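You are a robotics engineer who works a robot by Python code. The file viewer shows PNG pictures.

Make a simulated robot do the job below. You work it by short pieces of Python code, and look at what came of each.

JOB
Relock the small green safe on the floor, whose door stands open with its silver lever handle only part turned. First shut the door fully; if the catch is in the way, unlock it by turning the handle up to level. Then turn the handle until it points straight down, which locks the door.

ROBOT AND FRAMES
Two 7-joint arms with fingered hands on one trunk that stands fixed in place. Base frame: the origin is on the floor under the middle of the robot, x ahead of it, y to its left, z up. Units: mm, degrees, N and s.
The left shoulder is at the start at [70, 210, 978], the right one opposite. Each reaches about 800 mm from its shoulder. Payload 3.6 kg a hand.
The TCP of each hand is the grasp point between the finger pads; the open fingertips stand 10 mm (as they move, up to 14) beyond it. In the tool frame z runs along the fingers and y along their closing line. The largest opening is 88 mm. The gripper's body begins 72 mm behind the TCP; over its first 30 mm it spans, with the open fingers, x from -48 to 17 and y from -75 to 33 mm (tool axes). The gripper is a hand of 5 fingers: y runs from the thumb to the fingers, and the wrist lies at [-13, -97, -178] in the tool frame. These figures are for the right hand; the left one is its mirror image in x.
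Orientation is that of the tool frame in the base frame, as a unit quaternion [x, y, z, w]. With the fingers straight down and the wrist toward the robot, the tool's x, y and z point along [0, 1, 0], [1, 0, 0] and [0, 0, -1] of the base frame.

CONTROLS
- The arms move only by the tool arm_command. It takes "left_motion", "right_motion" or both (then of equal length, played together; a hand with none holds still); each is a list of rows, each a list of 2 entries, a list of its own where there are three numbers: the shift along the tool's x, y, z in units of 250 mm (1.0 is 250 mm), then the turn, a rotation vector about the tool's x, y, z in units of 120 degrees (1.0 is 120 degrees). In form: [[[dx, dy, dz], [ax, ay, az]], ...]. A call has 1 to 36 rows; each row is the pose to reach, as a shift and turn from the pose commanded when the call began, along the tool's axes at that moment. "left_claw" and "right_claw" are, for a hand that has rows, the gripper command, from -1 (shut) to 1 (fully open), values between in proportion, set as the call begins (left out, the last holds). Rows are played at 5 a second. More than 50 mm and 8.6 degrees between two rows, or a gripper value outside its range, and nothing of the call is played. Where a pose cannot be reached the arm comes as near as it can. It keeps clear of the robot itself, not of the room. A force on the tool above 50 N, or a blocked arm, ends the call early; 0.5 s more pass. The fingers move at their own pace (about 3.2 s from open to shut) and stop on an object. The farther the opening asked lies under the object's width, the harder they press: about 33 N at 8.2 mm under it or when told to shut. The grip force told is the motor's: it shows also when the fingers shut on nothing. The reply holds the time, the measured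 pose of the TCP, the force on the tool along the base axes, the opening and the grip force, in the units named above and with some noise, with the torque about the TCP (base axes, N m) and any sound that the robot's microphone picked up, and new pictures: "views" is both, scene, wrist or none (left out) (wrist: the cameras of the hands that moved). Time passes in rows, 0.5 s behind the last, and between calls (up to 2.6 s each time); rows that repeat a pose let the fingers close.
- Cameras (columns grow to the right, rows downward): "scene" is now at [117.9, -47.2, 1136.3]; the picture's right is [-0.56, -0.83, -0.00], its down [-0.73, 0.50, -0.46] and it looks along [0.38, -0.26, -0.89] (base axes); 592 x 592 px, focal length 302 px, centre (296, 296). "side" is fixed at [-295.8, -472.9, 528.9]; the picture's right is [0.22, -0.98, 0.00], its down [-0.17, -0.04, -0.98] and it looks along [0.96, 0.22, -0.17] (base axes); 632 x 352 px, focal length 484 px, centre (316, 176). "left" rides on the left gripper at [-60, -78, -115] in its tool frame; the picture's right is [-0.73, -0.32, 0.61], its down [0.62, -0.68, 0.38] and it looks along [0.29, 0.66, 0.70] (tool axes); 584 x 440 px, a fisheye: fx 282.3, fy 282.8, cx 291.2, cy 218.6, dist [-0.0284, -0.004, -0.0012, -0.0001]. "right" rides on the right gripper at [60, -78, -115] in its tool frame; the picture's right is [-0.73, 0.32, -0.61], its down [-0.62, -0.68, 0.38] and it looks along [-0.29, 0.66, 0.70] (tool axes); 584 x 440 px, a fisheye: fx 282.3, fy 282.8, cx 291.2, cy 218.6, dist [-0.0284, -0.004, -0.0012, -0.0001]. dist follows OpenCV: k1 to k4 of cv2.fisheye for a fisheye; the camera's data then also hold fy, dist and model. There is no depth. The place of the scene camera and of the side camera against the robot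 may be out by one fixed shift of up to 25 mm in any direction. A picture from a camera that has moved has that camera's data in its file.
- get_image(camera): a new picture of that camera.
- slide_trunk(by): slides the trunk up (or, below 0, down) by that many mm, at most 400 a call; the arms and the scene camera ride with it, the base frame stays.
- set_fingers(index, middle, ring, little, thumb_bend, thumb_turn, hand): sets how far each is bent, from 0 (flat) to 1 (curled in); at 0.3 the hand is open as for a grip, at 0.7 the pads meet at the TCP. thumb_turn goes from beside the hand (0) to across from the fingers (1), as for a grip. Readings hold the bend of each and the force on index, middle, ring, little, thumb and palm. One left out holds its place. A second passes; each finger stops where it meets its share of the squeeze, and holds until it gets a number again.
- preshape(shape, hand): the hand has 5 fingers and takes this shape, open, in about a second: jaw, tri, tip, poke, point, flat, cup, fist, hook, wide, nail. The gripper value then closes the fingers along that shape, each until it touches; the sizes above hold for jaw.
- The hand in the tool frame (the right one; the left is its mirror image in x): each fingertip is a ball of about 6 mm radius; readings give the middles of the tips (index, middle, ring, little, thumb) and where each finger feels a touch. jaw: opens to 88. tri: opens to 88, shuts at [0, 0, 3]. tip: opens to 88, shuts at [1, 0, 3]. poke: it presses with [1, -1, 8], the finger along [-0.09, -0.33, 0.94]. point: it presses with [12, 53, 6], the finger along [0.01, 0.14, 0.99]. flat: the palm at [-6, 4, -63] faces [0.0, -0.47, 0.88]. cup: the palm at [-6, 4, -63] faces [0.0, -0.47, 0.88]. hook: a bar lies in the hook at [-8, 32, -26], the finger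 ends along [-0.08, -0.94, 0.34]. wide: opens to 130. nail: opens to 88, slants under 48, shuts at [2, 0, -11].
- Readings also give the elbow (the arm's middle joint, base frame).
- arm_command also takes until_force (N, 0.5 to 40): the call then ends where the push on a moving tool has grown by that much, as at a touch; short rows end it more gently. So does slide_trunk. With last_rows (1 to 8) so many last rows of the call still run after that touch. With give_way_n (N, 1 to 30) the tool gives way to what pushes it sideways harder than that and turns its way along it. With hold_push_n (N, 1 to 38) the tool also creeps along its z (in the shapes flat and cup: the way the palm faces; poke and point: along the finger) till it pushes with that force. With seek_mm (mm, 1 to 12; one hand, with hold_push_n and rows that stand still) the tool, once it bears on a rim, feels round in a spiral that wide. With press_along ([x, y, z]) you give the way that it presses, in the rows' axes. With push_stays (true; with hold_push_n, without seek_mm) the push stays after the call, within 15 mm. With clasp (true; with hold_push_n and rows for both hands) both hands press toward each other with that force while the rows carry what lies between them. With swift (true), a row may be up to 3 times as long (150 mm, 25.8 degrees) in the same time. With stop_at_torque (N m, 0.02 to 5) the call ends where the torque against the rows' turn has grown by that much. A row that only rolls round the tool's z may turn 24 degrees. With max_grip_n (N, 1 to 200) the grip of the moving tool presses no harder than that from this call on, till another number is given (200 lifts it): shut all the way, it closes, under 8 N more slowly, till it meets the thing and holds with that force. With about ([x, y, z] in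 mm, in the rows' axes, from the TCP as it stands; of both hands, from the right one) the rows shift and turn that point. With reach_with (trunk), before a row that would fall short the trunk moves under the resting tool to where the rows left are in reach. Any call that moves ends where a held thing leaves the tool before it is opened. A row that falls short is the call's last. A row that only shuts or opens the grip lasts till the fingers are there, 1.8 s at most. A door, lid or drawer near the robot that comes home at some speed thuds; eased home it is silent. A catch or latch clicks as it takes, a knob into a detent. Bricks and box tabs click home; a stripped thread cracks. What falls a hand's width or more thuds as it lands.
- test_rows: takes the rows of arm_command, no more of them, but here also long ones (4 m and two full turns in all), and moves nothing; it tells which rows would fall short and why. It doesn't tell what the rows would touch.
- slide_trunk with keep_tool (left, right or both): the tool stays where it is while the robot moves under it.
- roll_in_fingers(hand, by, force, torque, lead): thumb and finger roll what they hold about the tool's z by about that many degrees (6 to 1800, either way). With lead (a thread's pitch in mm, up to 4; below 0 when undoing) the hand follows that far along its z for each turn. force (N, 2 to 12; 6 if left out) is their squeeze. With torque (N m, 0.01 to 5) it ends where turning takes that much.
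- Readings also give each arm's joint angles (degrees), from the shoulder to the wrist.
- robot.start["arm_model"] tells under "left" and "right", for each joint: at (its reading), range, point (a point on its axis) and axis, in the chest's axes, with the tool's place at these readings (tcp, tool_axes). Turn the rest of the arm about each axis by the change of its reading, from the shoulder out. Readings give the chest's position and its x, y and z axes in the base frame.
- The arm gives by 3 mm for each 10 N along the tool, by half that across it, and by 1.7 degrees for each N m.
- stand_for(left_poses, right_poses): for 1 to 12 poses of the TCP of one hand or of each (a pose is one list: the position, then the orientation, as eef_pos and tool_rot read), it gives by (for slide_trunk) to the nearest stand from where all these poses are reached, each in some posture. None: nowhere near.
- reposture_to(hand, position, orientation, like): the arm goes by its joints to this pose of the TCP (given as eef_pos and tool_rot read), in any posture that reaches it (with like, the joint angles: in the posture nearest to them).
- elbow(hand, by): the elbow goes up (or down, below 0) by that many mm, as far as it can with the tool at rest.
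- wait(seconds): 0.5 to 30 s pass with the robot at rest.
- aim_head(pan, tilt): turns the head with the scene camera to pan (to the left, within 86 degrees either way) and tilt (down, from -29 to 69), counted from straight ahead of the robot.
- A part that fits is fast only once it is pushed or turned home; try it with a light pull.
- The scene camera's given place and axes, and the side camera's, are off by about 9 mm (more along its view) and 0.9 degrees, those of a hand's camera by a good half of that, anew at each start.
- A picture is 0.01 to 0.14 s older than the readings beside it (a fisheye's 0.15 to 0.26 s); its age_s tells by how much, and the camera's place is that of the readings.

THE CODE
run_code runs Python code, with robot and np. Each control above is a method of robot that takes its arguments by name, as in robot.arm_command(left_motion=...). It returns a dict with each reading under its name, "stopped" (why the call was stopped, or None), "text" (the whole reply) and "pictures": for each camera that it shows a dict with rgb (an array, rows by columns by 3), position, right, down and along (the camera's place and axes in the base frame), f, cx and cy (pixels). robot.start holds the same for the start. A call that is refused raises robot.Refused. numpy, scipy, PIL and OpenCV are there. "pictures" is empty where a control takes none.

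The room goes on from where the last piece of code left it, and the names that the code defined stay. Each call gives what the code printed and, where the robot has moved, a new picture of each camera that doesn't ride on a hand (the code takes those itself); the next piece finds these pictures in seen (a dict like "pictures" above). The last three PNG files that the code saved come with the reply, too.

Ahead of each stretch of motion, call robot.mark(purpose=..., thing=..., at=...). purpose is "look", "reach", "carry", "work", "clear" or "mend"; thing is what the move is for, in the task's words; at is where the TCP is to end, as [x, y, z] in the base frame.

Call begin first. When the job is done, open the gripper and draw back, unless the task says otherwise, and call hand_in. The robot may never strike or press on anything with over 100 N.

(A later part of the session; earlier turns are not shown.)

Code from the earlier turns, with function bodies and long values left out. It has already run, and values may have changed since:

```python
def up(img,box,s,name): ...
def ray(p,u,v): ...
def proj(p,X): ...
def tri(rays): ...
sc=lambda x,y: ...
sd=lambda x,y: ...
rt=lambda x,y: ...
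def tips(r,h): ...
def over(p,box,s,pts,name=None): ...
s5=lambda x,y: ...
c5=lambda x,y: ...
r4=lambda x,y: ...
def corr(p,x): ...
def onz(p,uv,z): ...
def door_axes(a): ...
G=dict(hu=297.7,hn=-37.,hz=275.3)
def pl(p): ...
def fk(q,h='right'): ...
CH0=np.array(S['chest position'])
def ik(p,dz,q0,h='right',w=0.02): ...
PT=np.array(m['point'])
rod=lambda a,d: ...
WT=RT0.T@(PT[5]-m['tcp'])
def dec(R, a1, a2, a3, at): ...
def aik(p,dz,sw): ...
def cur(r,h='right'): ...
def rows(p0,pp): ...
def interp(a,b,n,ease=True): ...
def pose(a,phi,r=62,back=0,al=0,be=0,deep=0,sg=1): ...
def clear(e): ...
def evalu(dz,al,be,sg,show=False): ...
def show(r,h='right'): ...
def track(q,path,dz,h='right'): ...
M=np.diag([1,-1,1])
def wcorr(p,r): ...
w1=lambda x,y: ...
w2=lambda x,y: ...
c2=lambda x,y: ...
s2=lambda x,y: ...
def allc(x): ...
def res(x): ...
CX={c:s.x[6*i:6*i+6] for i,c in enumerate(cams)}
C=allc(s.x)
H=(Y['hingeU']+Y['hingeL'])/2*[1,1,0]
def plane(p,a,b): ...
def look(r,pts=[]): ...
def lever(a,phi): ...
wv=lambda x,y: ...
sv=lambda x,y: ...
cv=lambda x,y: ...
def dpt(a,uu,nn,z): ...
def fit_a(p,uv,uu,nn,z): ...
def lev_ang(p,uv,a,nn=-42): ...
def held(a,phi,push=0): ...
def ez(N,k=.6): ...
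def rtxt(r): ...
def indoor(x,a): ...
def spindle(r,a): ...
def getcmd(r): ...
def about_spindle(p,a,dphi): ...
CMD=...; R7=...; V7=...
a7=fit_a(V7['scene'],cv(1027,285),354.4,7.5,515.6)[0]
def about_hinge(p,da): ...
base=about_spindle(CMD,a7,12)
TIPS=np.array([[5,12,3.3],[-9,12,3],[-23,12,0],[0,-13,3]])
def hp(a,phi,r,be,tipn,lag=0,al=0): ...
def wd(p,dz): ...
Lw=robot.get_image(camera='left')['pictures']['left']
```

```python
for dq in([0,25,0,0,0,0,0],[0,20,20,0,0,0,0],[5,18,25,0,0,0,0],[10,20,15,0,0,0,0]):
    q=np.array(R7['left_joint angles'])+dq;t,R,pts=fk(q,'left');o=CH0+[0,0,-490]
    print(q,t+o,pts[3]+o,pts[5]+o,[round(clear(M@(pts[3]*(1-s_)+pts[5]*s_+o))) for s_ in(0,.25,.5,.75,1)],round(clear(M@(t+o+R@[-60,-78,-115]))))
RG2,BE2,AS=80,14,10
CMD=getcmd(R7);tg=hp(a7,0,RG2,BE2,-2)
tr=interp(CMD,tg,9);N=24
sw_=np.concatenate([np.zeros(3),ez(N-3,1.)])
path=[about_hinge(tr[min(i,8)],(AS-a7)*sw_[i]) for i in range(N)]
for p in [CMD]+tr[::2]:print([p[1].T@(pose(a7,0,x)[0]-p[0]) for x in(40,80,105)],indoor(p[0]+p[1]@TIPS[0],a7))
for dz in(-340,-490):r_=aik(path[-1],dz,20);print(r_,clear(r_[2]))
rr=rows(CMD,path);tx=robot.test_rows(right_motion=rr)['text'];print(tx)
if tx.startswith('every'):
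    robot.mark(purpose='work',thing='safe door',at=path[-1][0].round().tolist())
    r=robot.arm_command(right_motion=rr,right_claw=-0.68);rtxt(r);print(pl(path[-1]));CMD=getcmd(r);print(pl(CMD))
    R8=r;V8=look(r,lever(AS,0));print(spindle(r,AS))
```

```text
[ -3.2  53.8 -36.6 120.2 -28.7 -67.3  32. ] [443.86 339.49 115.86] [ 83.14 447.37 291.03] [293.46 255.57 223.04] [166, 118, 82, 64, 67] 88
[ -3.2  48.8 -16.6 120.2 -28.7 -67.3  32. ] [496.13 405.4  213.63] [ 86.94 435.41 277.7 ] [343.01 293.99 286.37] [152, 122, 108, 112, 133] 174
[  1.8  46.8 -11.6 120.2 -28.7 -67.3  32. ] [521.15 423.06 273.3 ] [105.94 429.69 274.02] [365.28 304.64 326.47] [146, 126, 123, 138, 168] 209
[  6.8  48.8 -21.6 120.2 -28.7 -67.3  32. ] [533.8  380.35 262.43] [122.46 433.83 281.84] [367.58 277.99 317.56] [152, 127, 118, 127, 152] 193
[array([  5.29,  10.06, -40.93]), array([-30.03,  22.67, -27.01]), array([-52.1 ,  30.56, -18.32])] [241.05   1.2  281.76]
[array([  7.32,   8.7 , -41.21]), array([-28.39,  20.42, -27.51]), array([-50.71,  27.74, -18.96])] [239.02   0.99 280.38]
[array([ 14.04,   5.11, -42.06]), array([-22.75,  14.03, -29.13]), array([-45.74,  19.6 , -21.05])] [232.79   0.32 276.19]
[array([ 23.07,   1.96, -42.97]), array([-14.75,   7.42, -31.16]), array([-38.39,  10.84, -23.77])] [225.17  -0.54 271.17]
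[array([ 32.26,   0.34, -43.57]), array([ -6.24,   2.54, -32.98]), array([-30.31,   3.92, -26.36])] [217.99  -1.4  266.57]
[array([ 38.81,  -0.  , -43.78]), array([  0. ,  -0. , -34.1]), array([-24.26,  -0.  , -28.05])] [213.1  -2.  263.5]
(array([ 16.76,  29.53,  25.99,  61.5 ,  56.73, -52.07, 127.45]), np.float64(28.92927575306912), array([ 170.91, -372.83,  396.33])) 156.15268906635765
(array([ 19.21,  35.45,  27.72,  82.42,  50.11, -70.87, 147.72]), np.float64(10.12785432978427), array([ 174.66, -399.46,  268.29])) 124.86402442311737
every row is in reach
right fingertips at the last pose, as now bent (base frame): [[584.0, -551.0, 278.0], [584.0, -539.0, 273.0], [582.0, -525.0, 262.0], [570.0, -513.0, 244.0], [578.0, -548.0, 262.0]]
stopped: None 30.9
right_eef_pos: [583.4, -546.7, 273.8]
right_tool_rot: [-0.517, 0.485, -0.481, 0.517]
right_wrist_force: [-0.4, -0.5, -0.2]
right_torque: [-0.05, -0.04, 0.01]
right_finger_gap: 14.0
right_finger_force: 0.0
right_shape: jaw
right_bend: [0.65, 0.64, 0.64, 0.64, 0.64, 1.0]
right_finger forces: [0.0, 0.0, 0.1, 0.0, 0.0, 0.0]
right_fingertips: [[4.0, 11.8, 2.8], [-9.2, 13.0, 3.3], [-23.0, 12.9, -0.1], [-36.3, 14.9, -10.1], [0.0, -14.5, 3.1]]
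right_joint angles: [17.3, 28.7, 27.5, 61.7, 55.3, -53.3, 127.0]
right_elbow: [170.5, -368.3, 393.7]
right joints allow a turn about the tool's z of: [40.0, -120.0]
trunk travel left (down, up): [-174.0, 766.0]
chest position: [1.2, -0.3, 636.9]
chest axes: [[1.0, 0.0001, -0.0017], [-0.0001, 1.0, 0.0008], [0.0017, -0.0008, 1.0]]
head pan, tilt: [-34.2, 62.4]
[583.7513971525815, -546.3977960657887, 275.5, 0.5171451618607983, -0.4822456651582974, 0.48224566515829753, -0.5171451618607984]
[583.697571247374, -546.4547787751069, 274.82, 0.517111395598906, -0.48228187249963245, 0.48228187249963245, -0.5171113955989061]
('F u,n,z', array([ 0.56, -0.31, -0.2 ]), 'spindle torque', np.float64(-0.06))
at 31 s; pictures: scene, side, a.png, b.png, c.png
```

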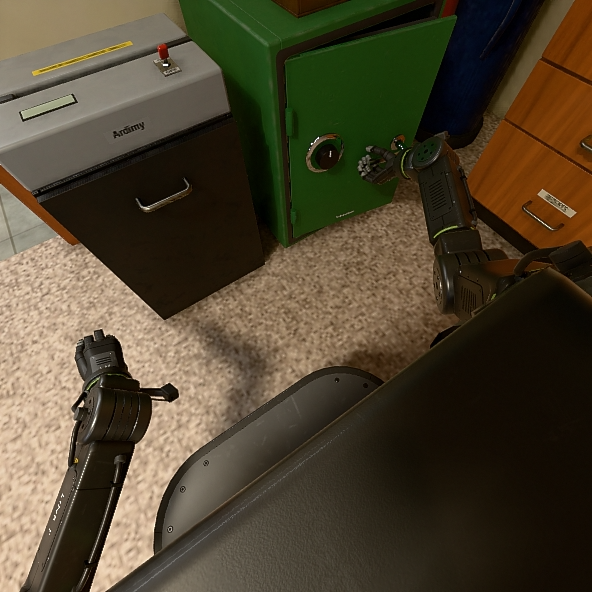

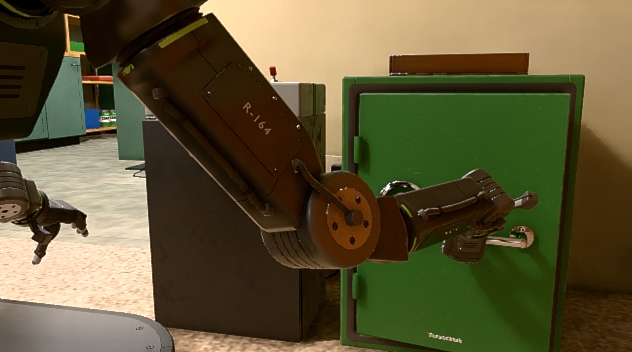

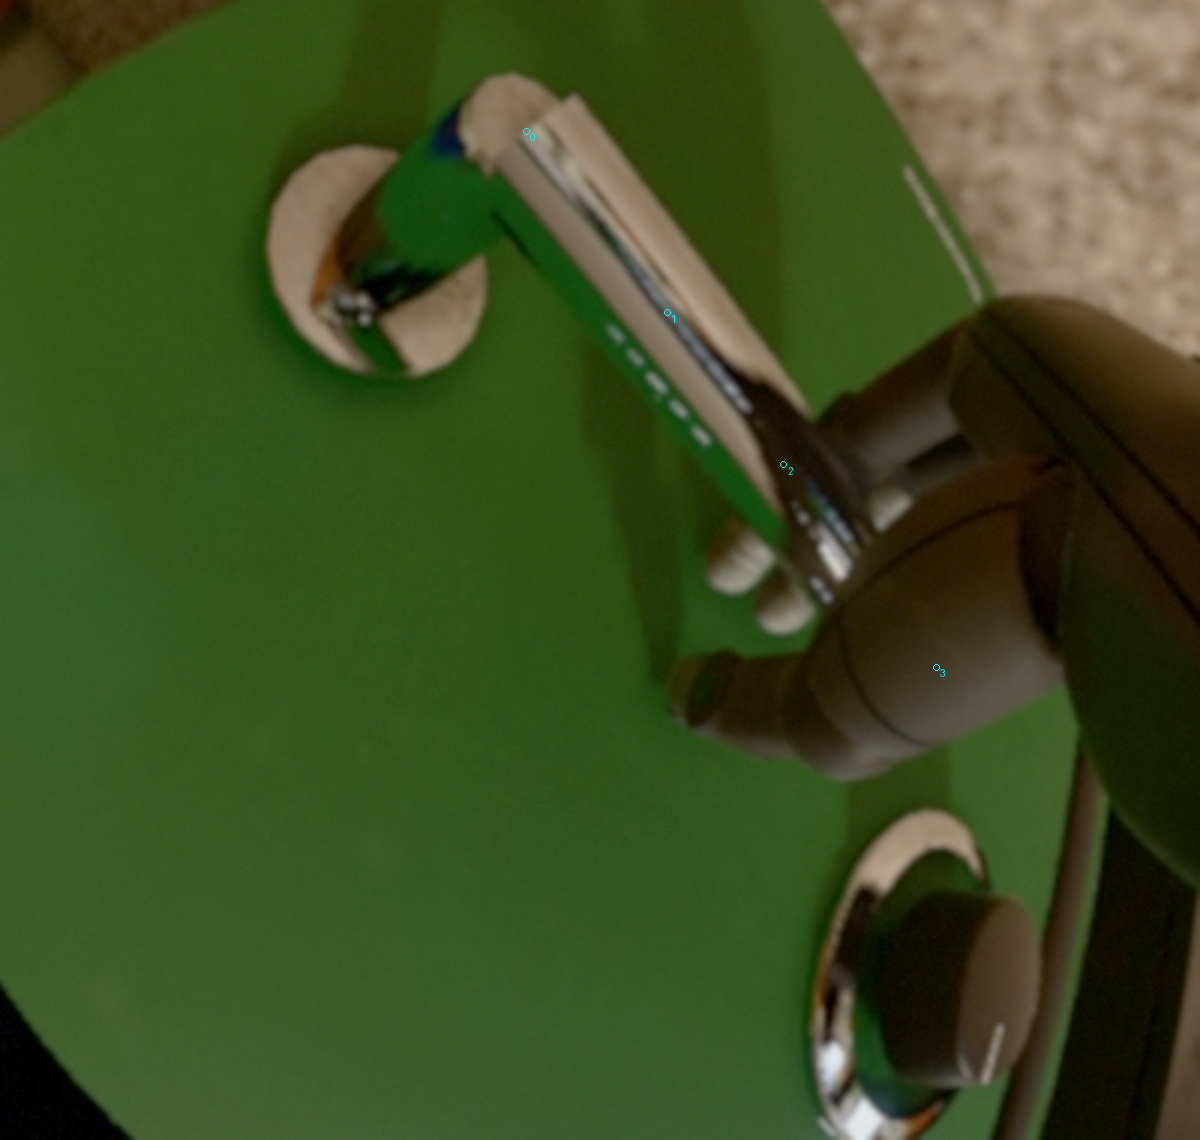

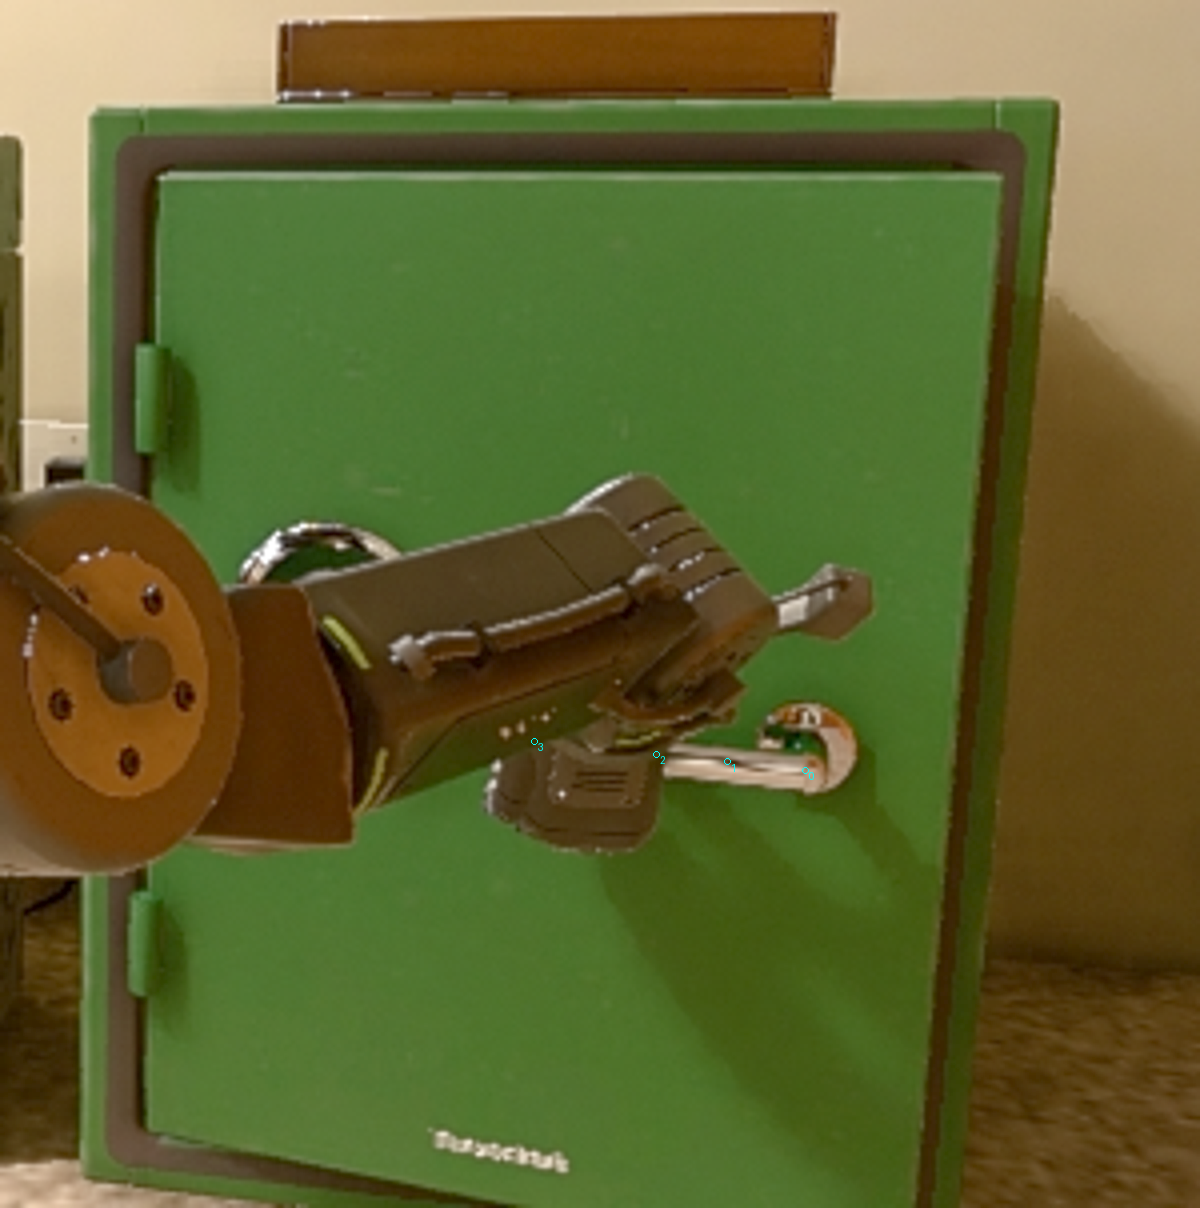

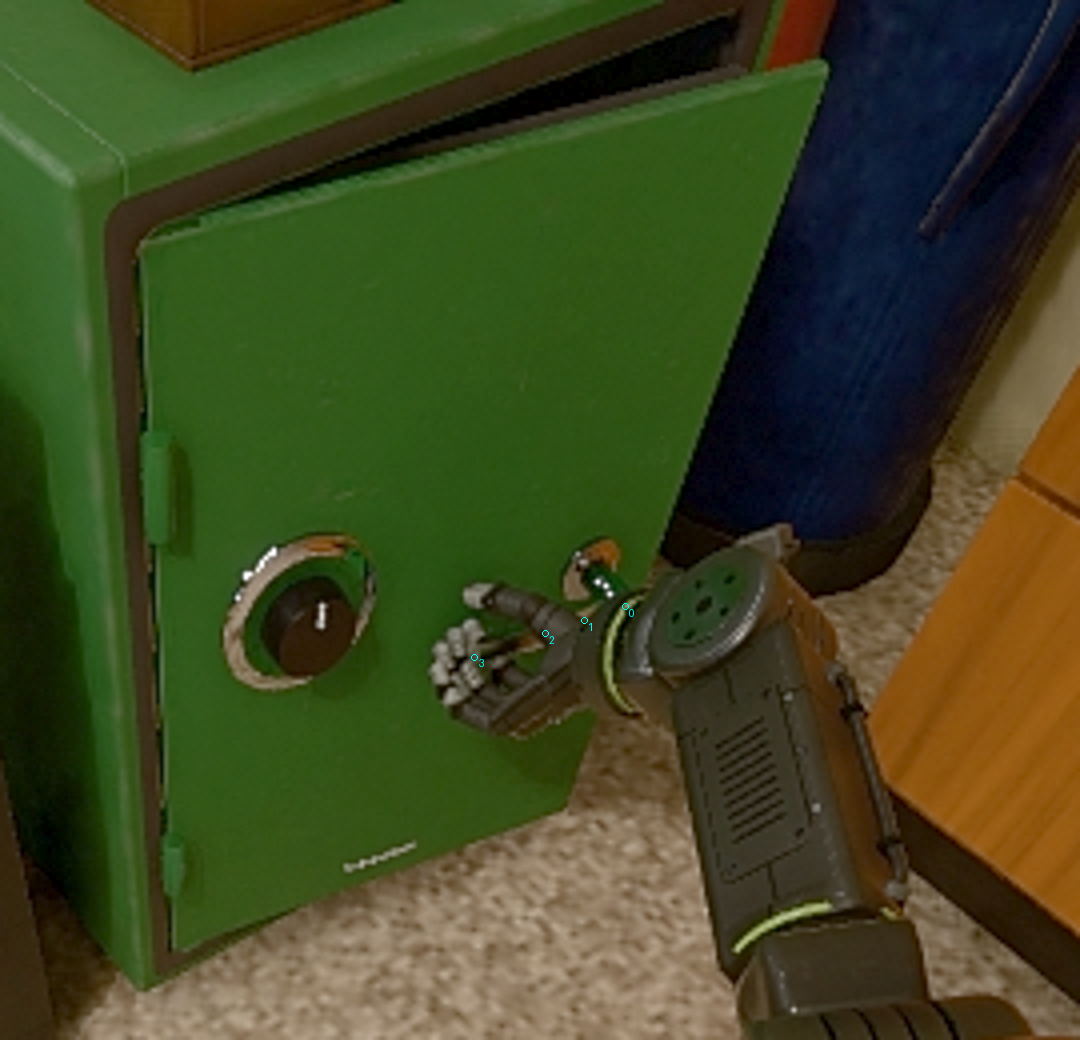

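```python
fp=[onz(Lw,rt(463,790),0),onz(Lw,rt(468,875),0),onz(Lw,rt(643,355),0)];print(fp)
print(fit_a(V8['scene'],cv(829,70),354.4,7.5,515.6))
ql=np.array([-3,48,-19,121,-29,-67,32.]);t,R,pts=fk(ql,'left');l1=(t+np.array(R8['chest position']),R);print(l1[0])
assert min(np.linalg.norm((f-l1[0])[:2]) for f in fp)>300
robot.mark(purpose='work',thing='safe door',at=hp(0,0,RG2,BE2,-2)[0].round().tolist())
r=robot.reposture_to(hand='left',position=pl(l1)[:3],orientation=pl(l1)[3:],like=[float(v) for v in ql]);show(r,'left')
if not r['stopped']:
    r=robot.slide_trunk(by=-150,keep_tool='right');rtxt(r);show(r,'left')
R9=r;CMD=getcmd(r);print(pl(CMD))
```

```text
[array([1036.76, 1451.01,    0.  ]), array([ 787.67, 1472.51,    0.  ]), array([1063.21,  270.53,    0.  ])]
(np.float64(10.19), array([ 0.22, -0.33]))
[494.51 385.92 353.17]
stopped: None t 32.3
   eef_pos [494.0, 385.3, 354.1]
   tool_rot [0.623, 0.642, 0.43, -0.125]
   wrist_force [0.7, -0.6, -0.4]
   torque [0.0, -0.01, -0.02]
   finger_gap 88.1
   finger_force 0.0
   finger forces [0.0, 0.1, 0.1, 0.0, 0.0, 0.0]
   joint angles [-4.0, 46.6, -17.2, 121.2, -29.0, -65.9, 30.5]
   elbow [81.3, 426.4, 418.0]
   chest [1.2, 0.0, 636.9]
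stopped: None 35.1
right_eef_pos: [583.5, -548.0, 274.3]
right_tool_rot: [0.517, -0.484, 0.48, -0.517]
right_wrist_force: [0.0, 0.8, -0.5]
right_torque: [-0.01, 0.02, -0.01]
right_finger_gap: 13.2
right_finger_force: 0.1
right_shape: jaw
right_bend: [0.64, 0.64, 0.64, 0.64, 0.64, 1.0]
right_finger forces: [0.1, 0.1, 0.0, 0.0, 0.0, 0.0]
right_fingertips: [[4.6, 13.4, 3.8], [-9.2, 13.0, 3.3], [-23.0, 12.9, -0.1], [-36.3, 14.9, -10.1], [0.0, -14.5, 3.1]]
right_joint angles: [19.0, 36.2, 27.1, 82.5, 50.7, -70.7, 148.5]
right_elbow: [171.6, -403.2, 270.0]
trunk travel left (down, up): [-24.0, 916.0]
chest position: [1.1, -0.1, 488.0]
chest axes: [[1.0, 0.0, -0.0018], [0.0, 1.0, 0.0004], [0.0018, -0.0004, 1.0]]
head pan, tilt: [-34.2, 62.4]
stopped: None t 35.1
   eef_pos [493.8, 386.3, 203.3]
   tool_rot [0.622, 0.642, 0.43, -0.124]
   wrist_force [-0.4, -0.9, -0.2]
   torque [0.05, 0.01, 0.01]
   finger_gap 88.1
   finger_force 0.1
   finger forces [0.1, 0.0, 0.0, 0.0, 0.0, 0.1]
   joint angles [-3.9, 46.9, -17.4, 121.0, -29.1, -65.9, 30.9]
   elbow [83.9, 426.6, 273.4]
   chest [1.1, -0.1, 488.0]
[583.4912800232005, -546.5488830852056, 274.94, 0.5171412333462937, -0.48224987793992663, 0.4822498779399267, -0.5171412333462937]
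at 35 s; pictures: scene, side
```

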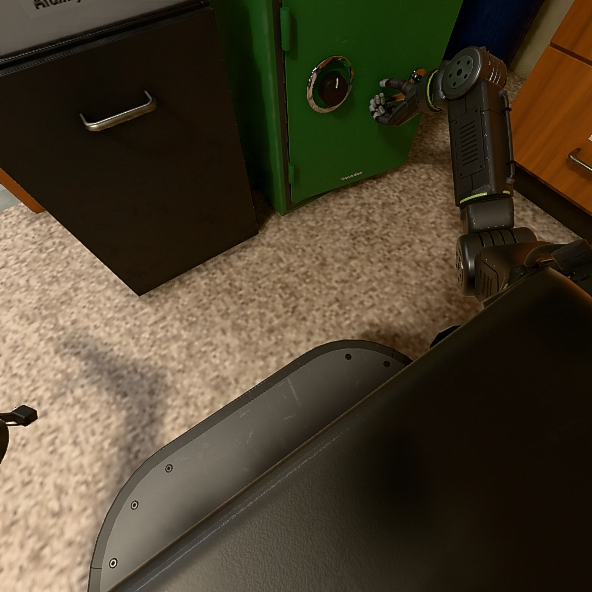

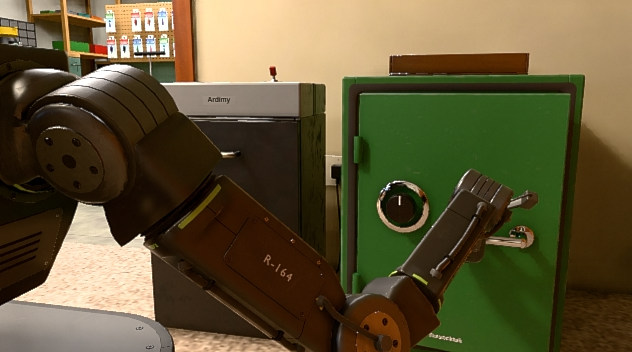

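```python
path=[hp(a,0,RG2,BE2,-2) for a in list(np.arange(9,1.5,-1.25))+list(np.arange(1.5,-2.6,-.5))]
def lockp(a,ph,tipn): return hp(a,ph,RG2,BE2+4*min(ph,90)/90,tipn,lag=16*min(ph,90)/90)
print(robot.test_rows(right_motion=rows(CMD,path[::3]+[lockp(-.5,ph,1) for ph in range(0,106,5)]))['text'])
rr=rows(CMD,path);tx=robot.test_rows(right_motion=rr)['text'];print(tx)
def look(r,pts=[]):
    W=robot.get_image(camera='right')['pictures']['right'];Sd=robot.get_image(camera='side')['pictures']['side'];Sc=robot.get_image(camera='scene')['pictures']['scene']
    V=dict(w=wcorr(W,r),side=corr(Sd,CX['side']),scene=corr(Sc,CX['scene']))
    over(V['w'],(0,0,440,440),3,pts,'a.png');over(V['side'],(320,50,620,352),4,pts,'b.png');over(V['scene'],(250,0,520,260),4,pts,'c.png')
    return V
wv=lambda x,y:(x/3-.5,y/3-.5)
if tx.startswith('every'):
    r=robot.arm_command(right_motion=rr,until_force=14);rtxt(r);CMD=getcmd(r);print(pl(CMD))
    R10=r;V10=look(r,lever(0,0)+[dpt(0,354.4,7.5,515.6),dpt(0,354.4,7.5,35)]);print(spindle(r,0))
```

```text
every row is in reach
right fingertips at the last pose, as now bent (base frame): [[630.0, -672.0, 190.0], [626.0, -672.0, 177.0], [619.0, -672.0, 165.0], [605.0, -674.0, 155.0], [629.0, -645.0, 186.0]]
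every row is in reach
right fingertips at the last pose, as now bent (base frame): [[634.0, -555.0, 263.0], [630.0, -541.0, 263.0], [623.0, -529.0, 263.0], [610.0, -519.0, 261.0], [632.0, -550.0, 290.0]]
stopped: stopped in row 15 (right hand): the force on the tool changed by as much as was asked; the commanded pose now lies on the row's line, as far along as the tool got 38.6
right_eef_pos: [620.3, -550.3, 275.7]
right_tool_rot: [0.565, -0.432, 0.423, -0.562]
right_wrist_force: [-6.4, 2.5, -0.5]
right_torque: [-0.02, 0.05, -0.01]
right_finger_gap: 12.3
right_finger_force: 0.0
right_shape: jaw
right_bend: [0.65, 0.64, 0.64, 0.64, 0.64, 1.0]
right_finger forces: [7.0, 0.0, 0.1, 0.1, 0.0, 0.0]
right_fingertips: [[4.9, 10.9, 3.3], [-9.2, 13.0, 3.3], [-23.0, 12.9, -0.1], [-36.3, 14.9, -10.1], [0.0, -14.5, 3.1]]
right_touch: [[9.0, 12.7, 10.4], -, -, -, -]
right_joint angles: [31.9, 42.0, 17.6, 61.5, 62.4, -71.1, 131.2]
right_elbow: [212.1, -422.5, 316.6]
right joints allow a turn about the tool's z of: [30.0, -150.0]
trunk travel left (down, up): [-24.0, 916.0]
chest position: [1.0, -0.1, 488.3]
chest axes: [[1.0, 0.0005, -0.0015], [-0.0005, 1.0, 0.0003], [0.0015, -0.0003, 1.0]]
head pan, tilt: [-34.2, 62.4]
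stopped in row 15 (right hand): the force on the tool changed by as much as was asked; the commanded pose now lies on the row's line, as far along as the tool got
[622.4073136714276, -550.9985191645725, 275.8394501320654, 0.5649252798674343, -0.4257426790337571, 0.4253836623964787, -0.564492107280535]
('F u,n,z', array([-2.5, -6.4, -0.5]), 'spindle torque', np.float64(-0.06))
at 39 s; pictures: scene, side, a.png, b.png, c.png
```

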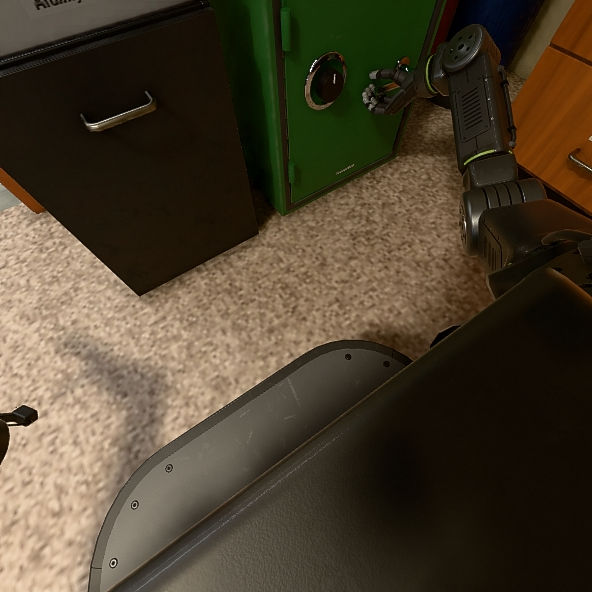

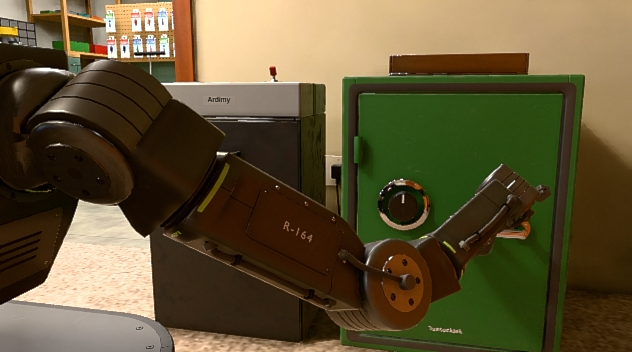

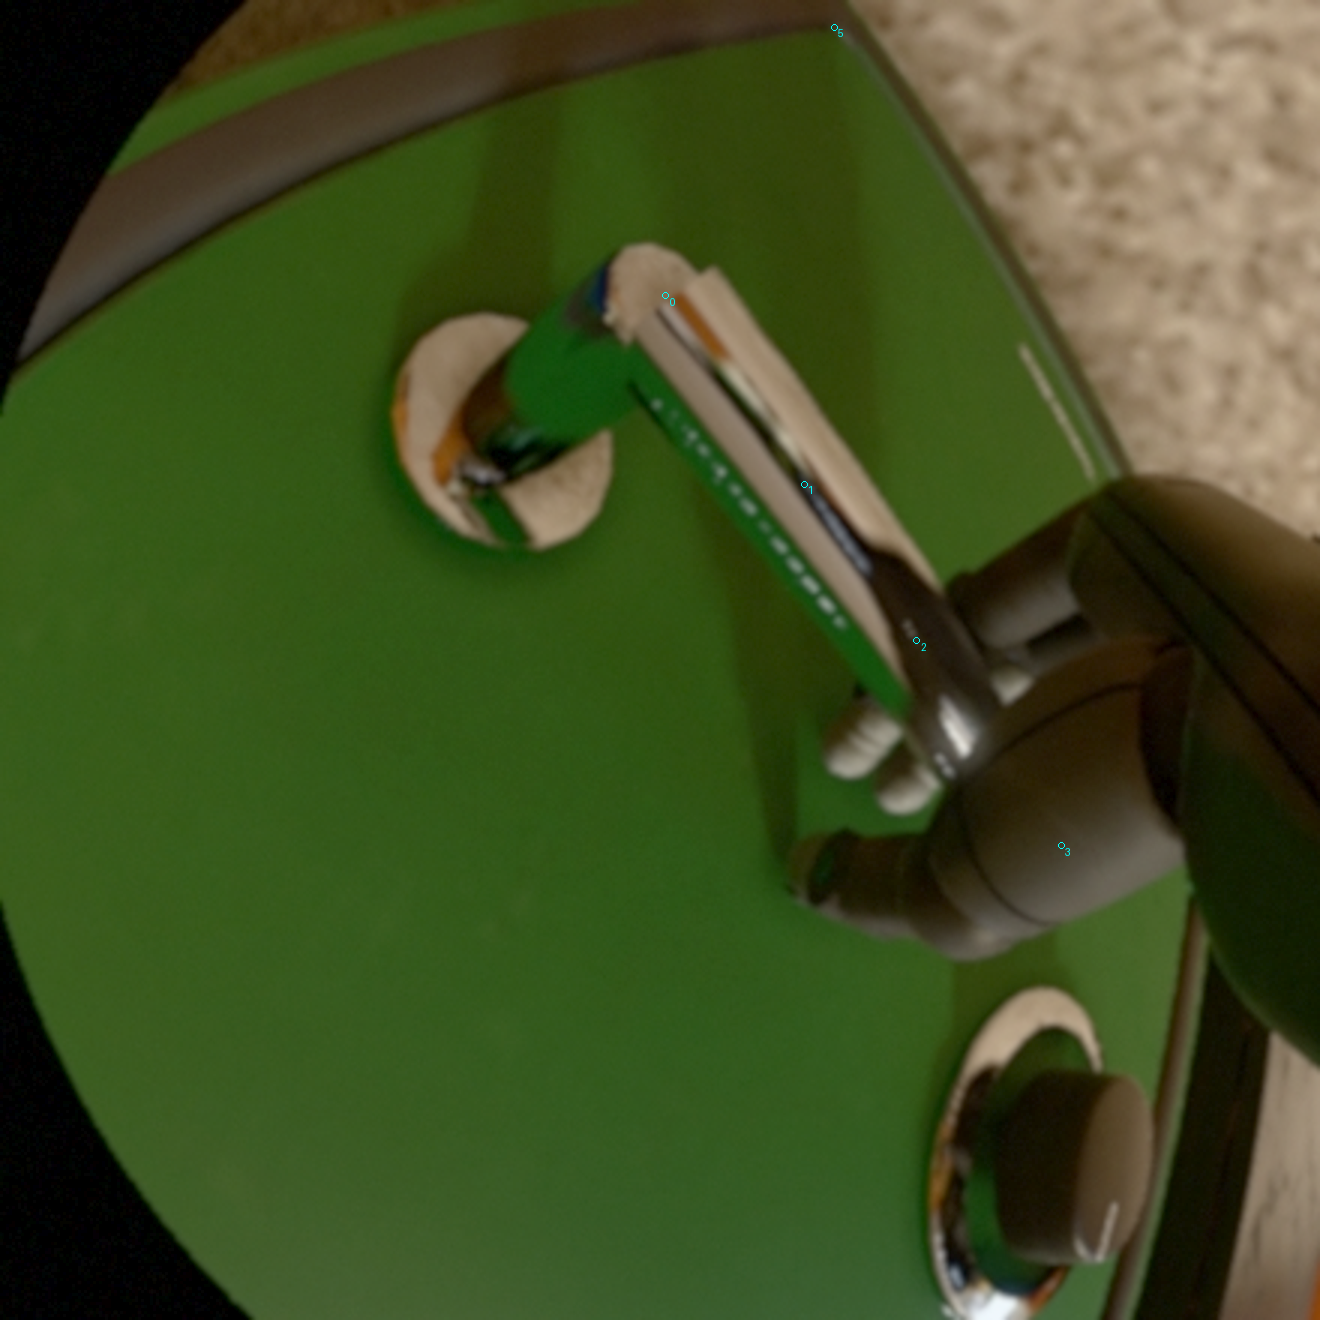

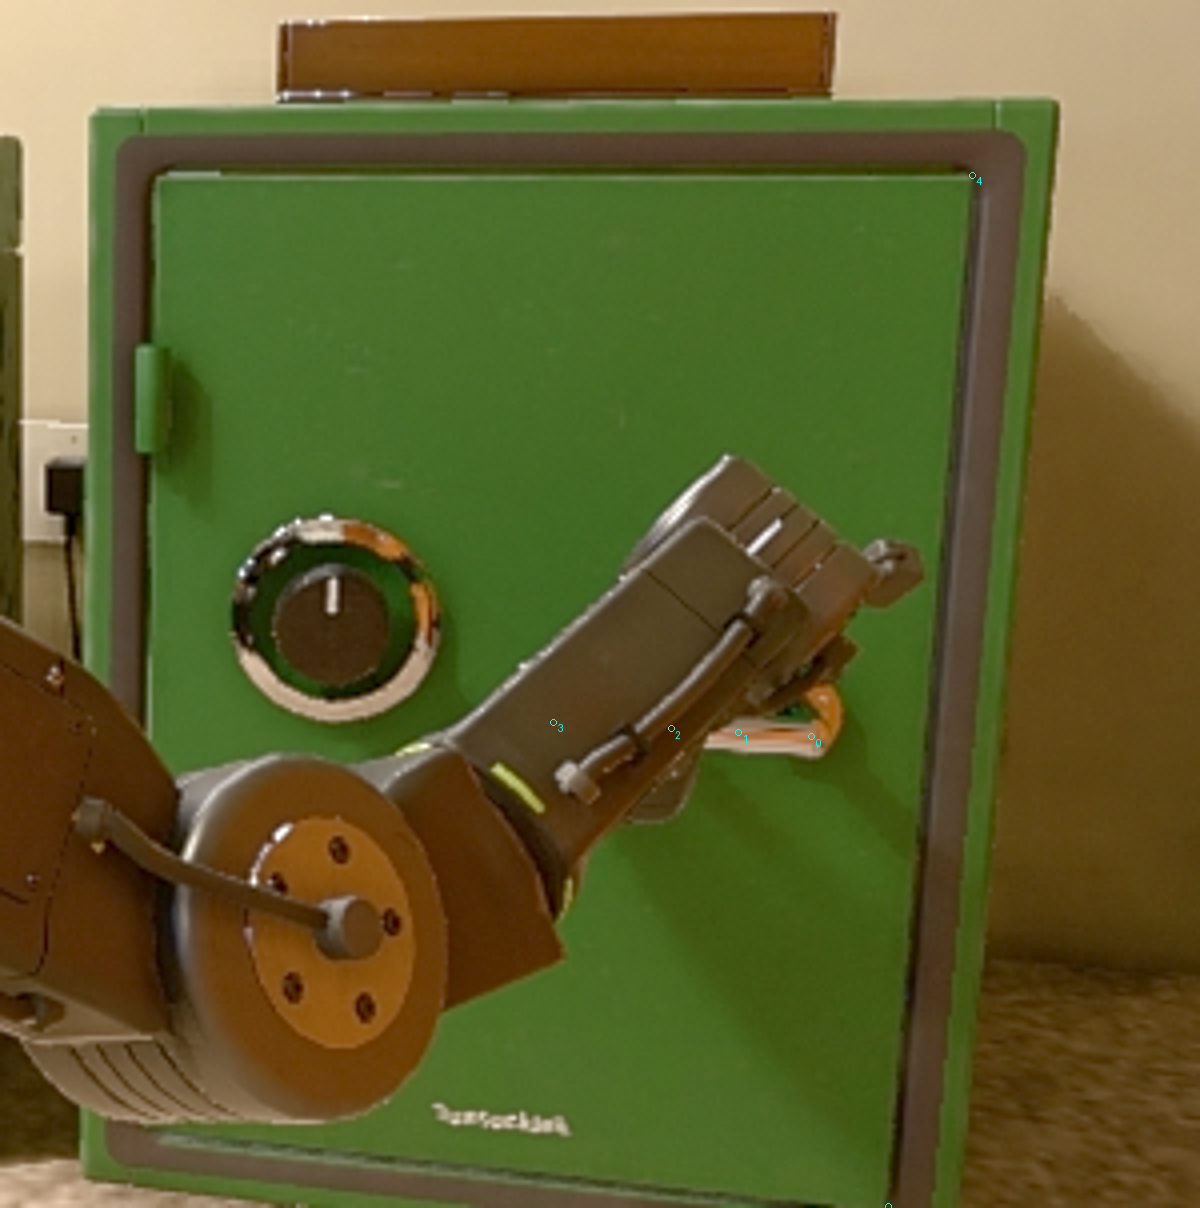

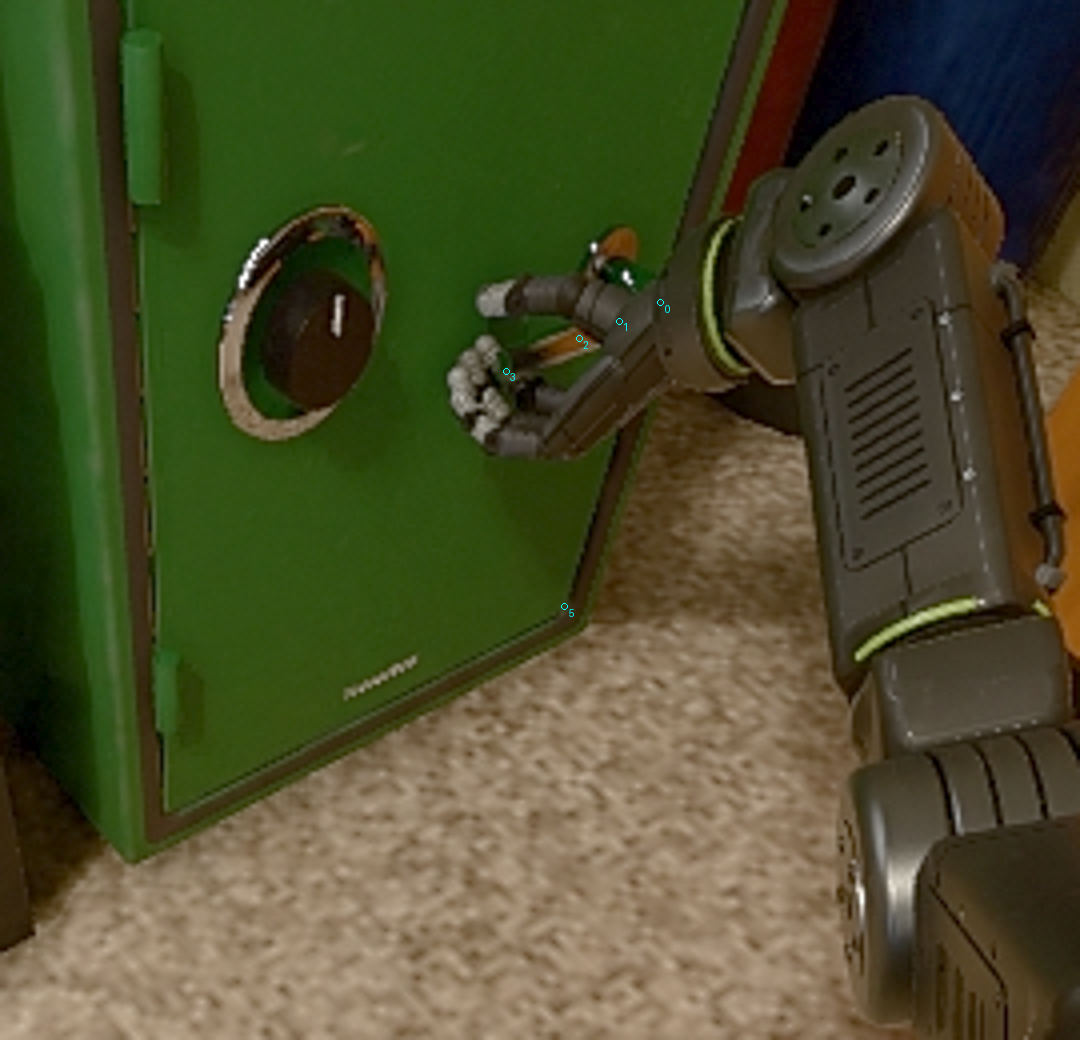

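```python
N=24;path=[]
for i,t in enumerate(ez(N,.6)):
    p=lockp(0,98*t,-1.-1.5*t)
    if i<3:p=interp(about_spindle(CMD,0,98*t),p,3,False)[i]
    path.append(p)
rr=rows(CMD,path);tx=robot.test_rows(right_motion=rr)['text'];print(tx)
if tx.startswith('every'):
    robot.mark(purpose='work',thing='silver lever handle',at=path[-1][0].round().tolist())
    r=robot.arm_command(right_motion=rr);rtxt(r);CMD=getcmd(r);print(pl(CMD))
    R11=r;V11=look(r,lever(0,90)+[dpt(0,354.4,7.5,515.6),dpt(0,354.4,7.5,35)]);print(spindle(r,0))
```

```text
every row is in reach
right fingertips at the last pose, as now bent (base frame): [[624.0, -660.0, 187.0], [619.0, -660.0, 174.0], [612.0, -658.0, 162.0], [598.0, -659.0, 153.0], [622.0, -634.0, 187.0]]
stopped: None 44.1
right_eef_pos: [619.1, -644.7, 183.0]
right_tool_rot: [0.809, -0.048, 0.584, -0.05]
right_wrist_force: [-0.3, 22.8, 0.5]
right_torque: [-0.33, 0.0, -0.74]
right_finger_gap: 16.8
right_finger_force: 0.0
right_shape: jaw
right_bend: [0.6, 0.64, 0.64, 0.64, 0.62, 1.0]
right_finger forces: [6.1, 0.1, 0.0, 0.0, 20.9, 0.0]
right_fingertips: [[5.2, 15.9, 3.0], [-9.2, 13.0, 3.3], [-23.0, 12.9, -0.1], [-36.3, 14.9, -10.1], [1.0, -13.0, 3.0]]
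right_touch: [[8.7, 17.2, 9.7], -, -, -, [1.0, -21.5, -28.3]]
right_joint angles: [26.2, 35.9, 11.6, 50.4, 1.7, -18.2, 110.3]
right_elbow: [204.1, -391.4, 279.5]
right joints allow a turn about the tool's z of: [70.0, -40.0]
trunk travel left (down, up): [-24.0, 916.0]
chest position: [1.4, 0.0, 488.3]
chest axes: [[1.0, 0.0002, -0.0024], [-0.0002, 1.0, 0.0002], [0.0024, -0.0002, 1.0]]
head pan, tilt: [-34.2, 62.4]
[618.6197222359217, -648.5862221809285, 185.6965248749707, 0.8070001908239578, -0.0409999914162646, 0.5864188994158126, -0.05641424573553377]
('F u,n,z', array([-22.8,  -0.3,   0.5]), 'spindle torque', np.float64(1.78))
at 44 s; pictures: scene, side, a.png, b.png, c.png
```

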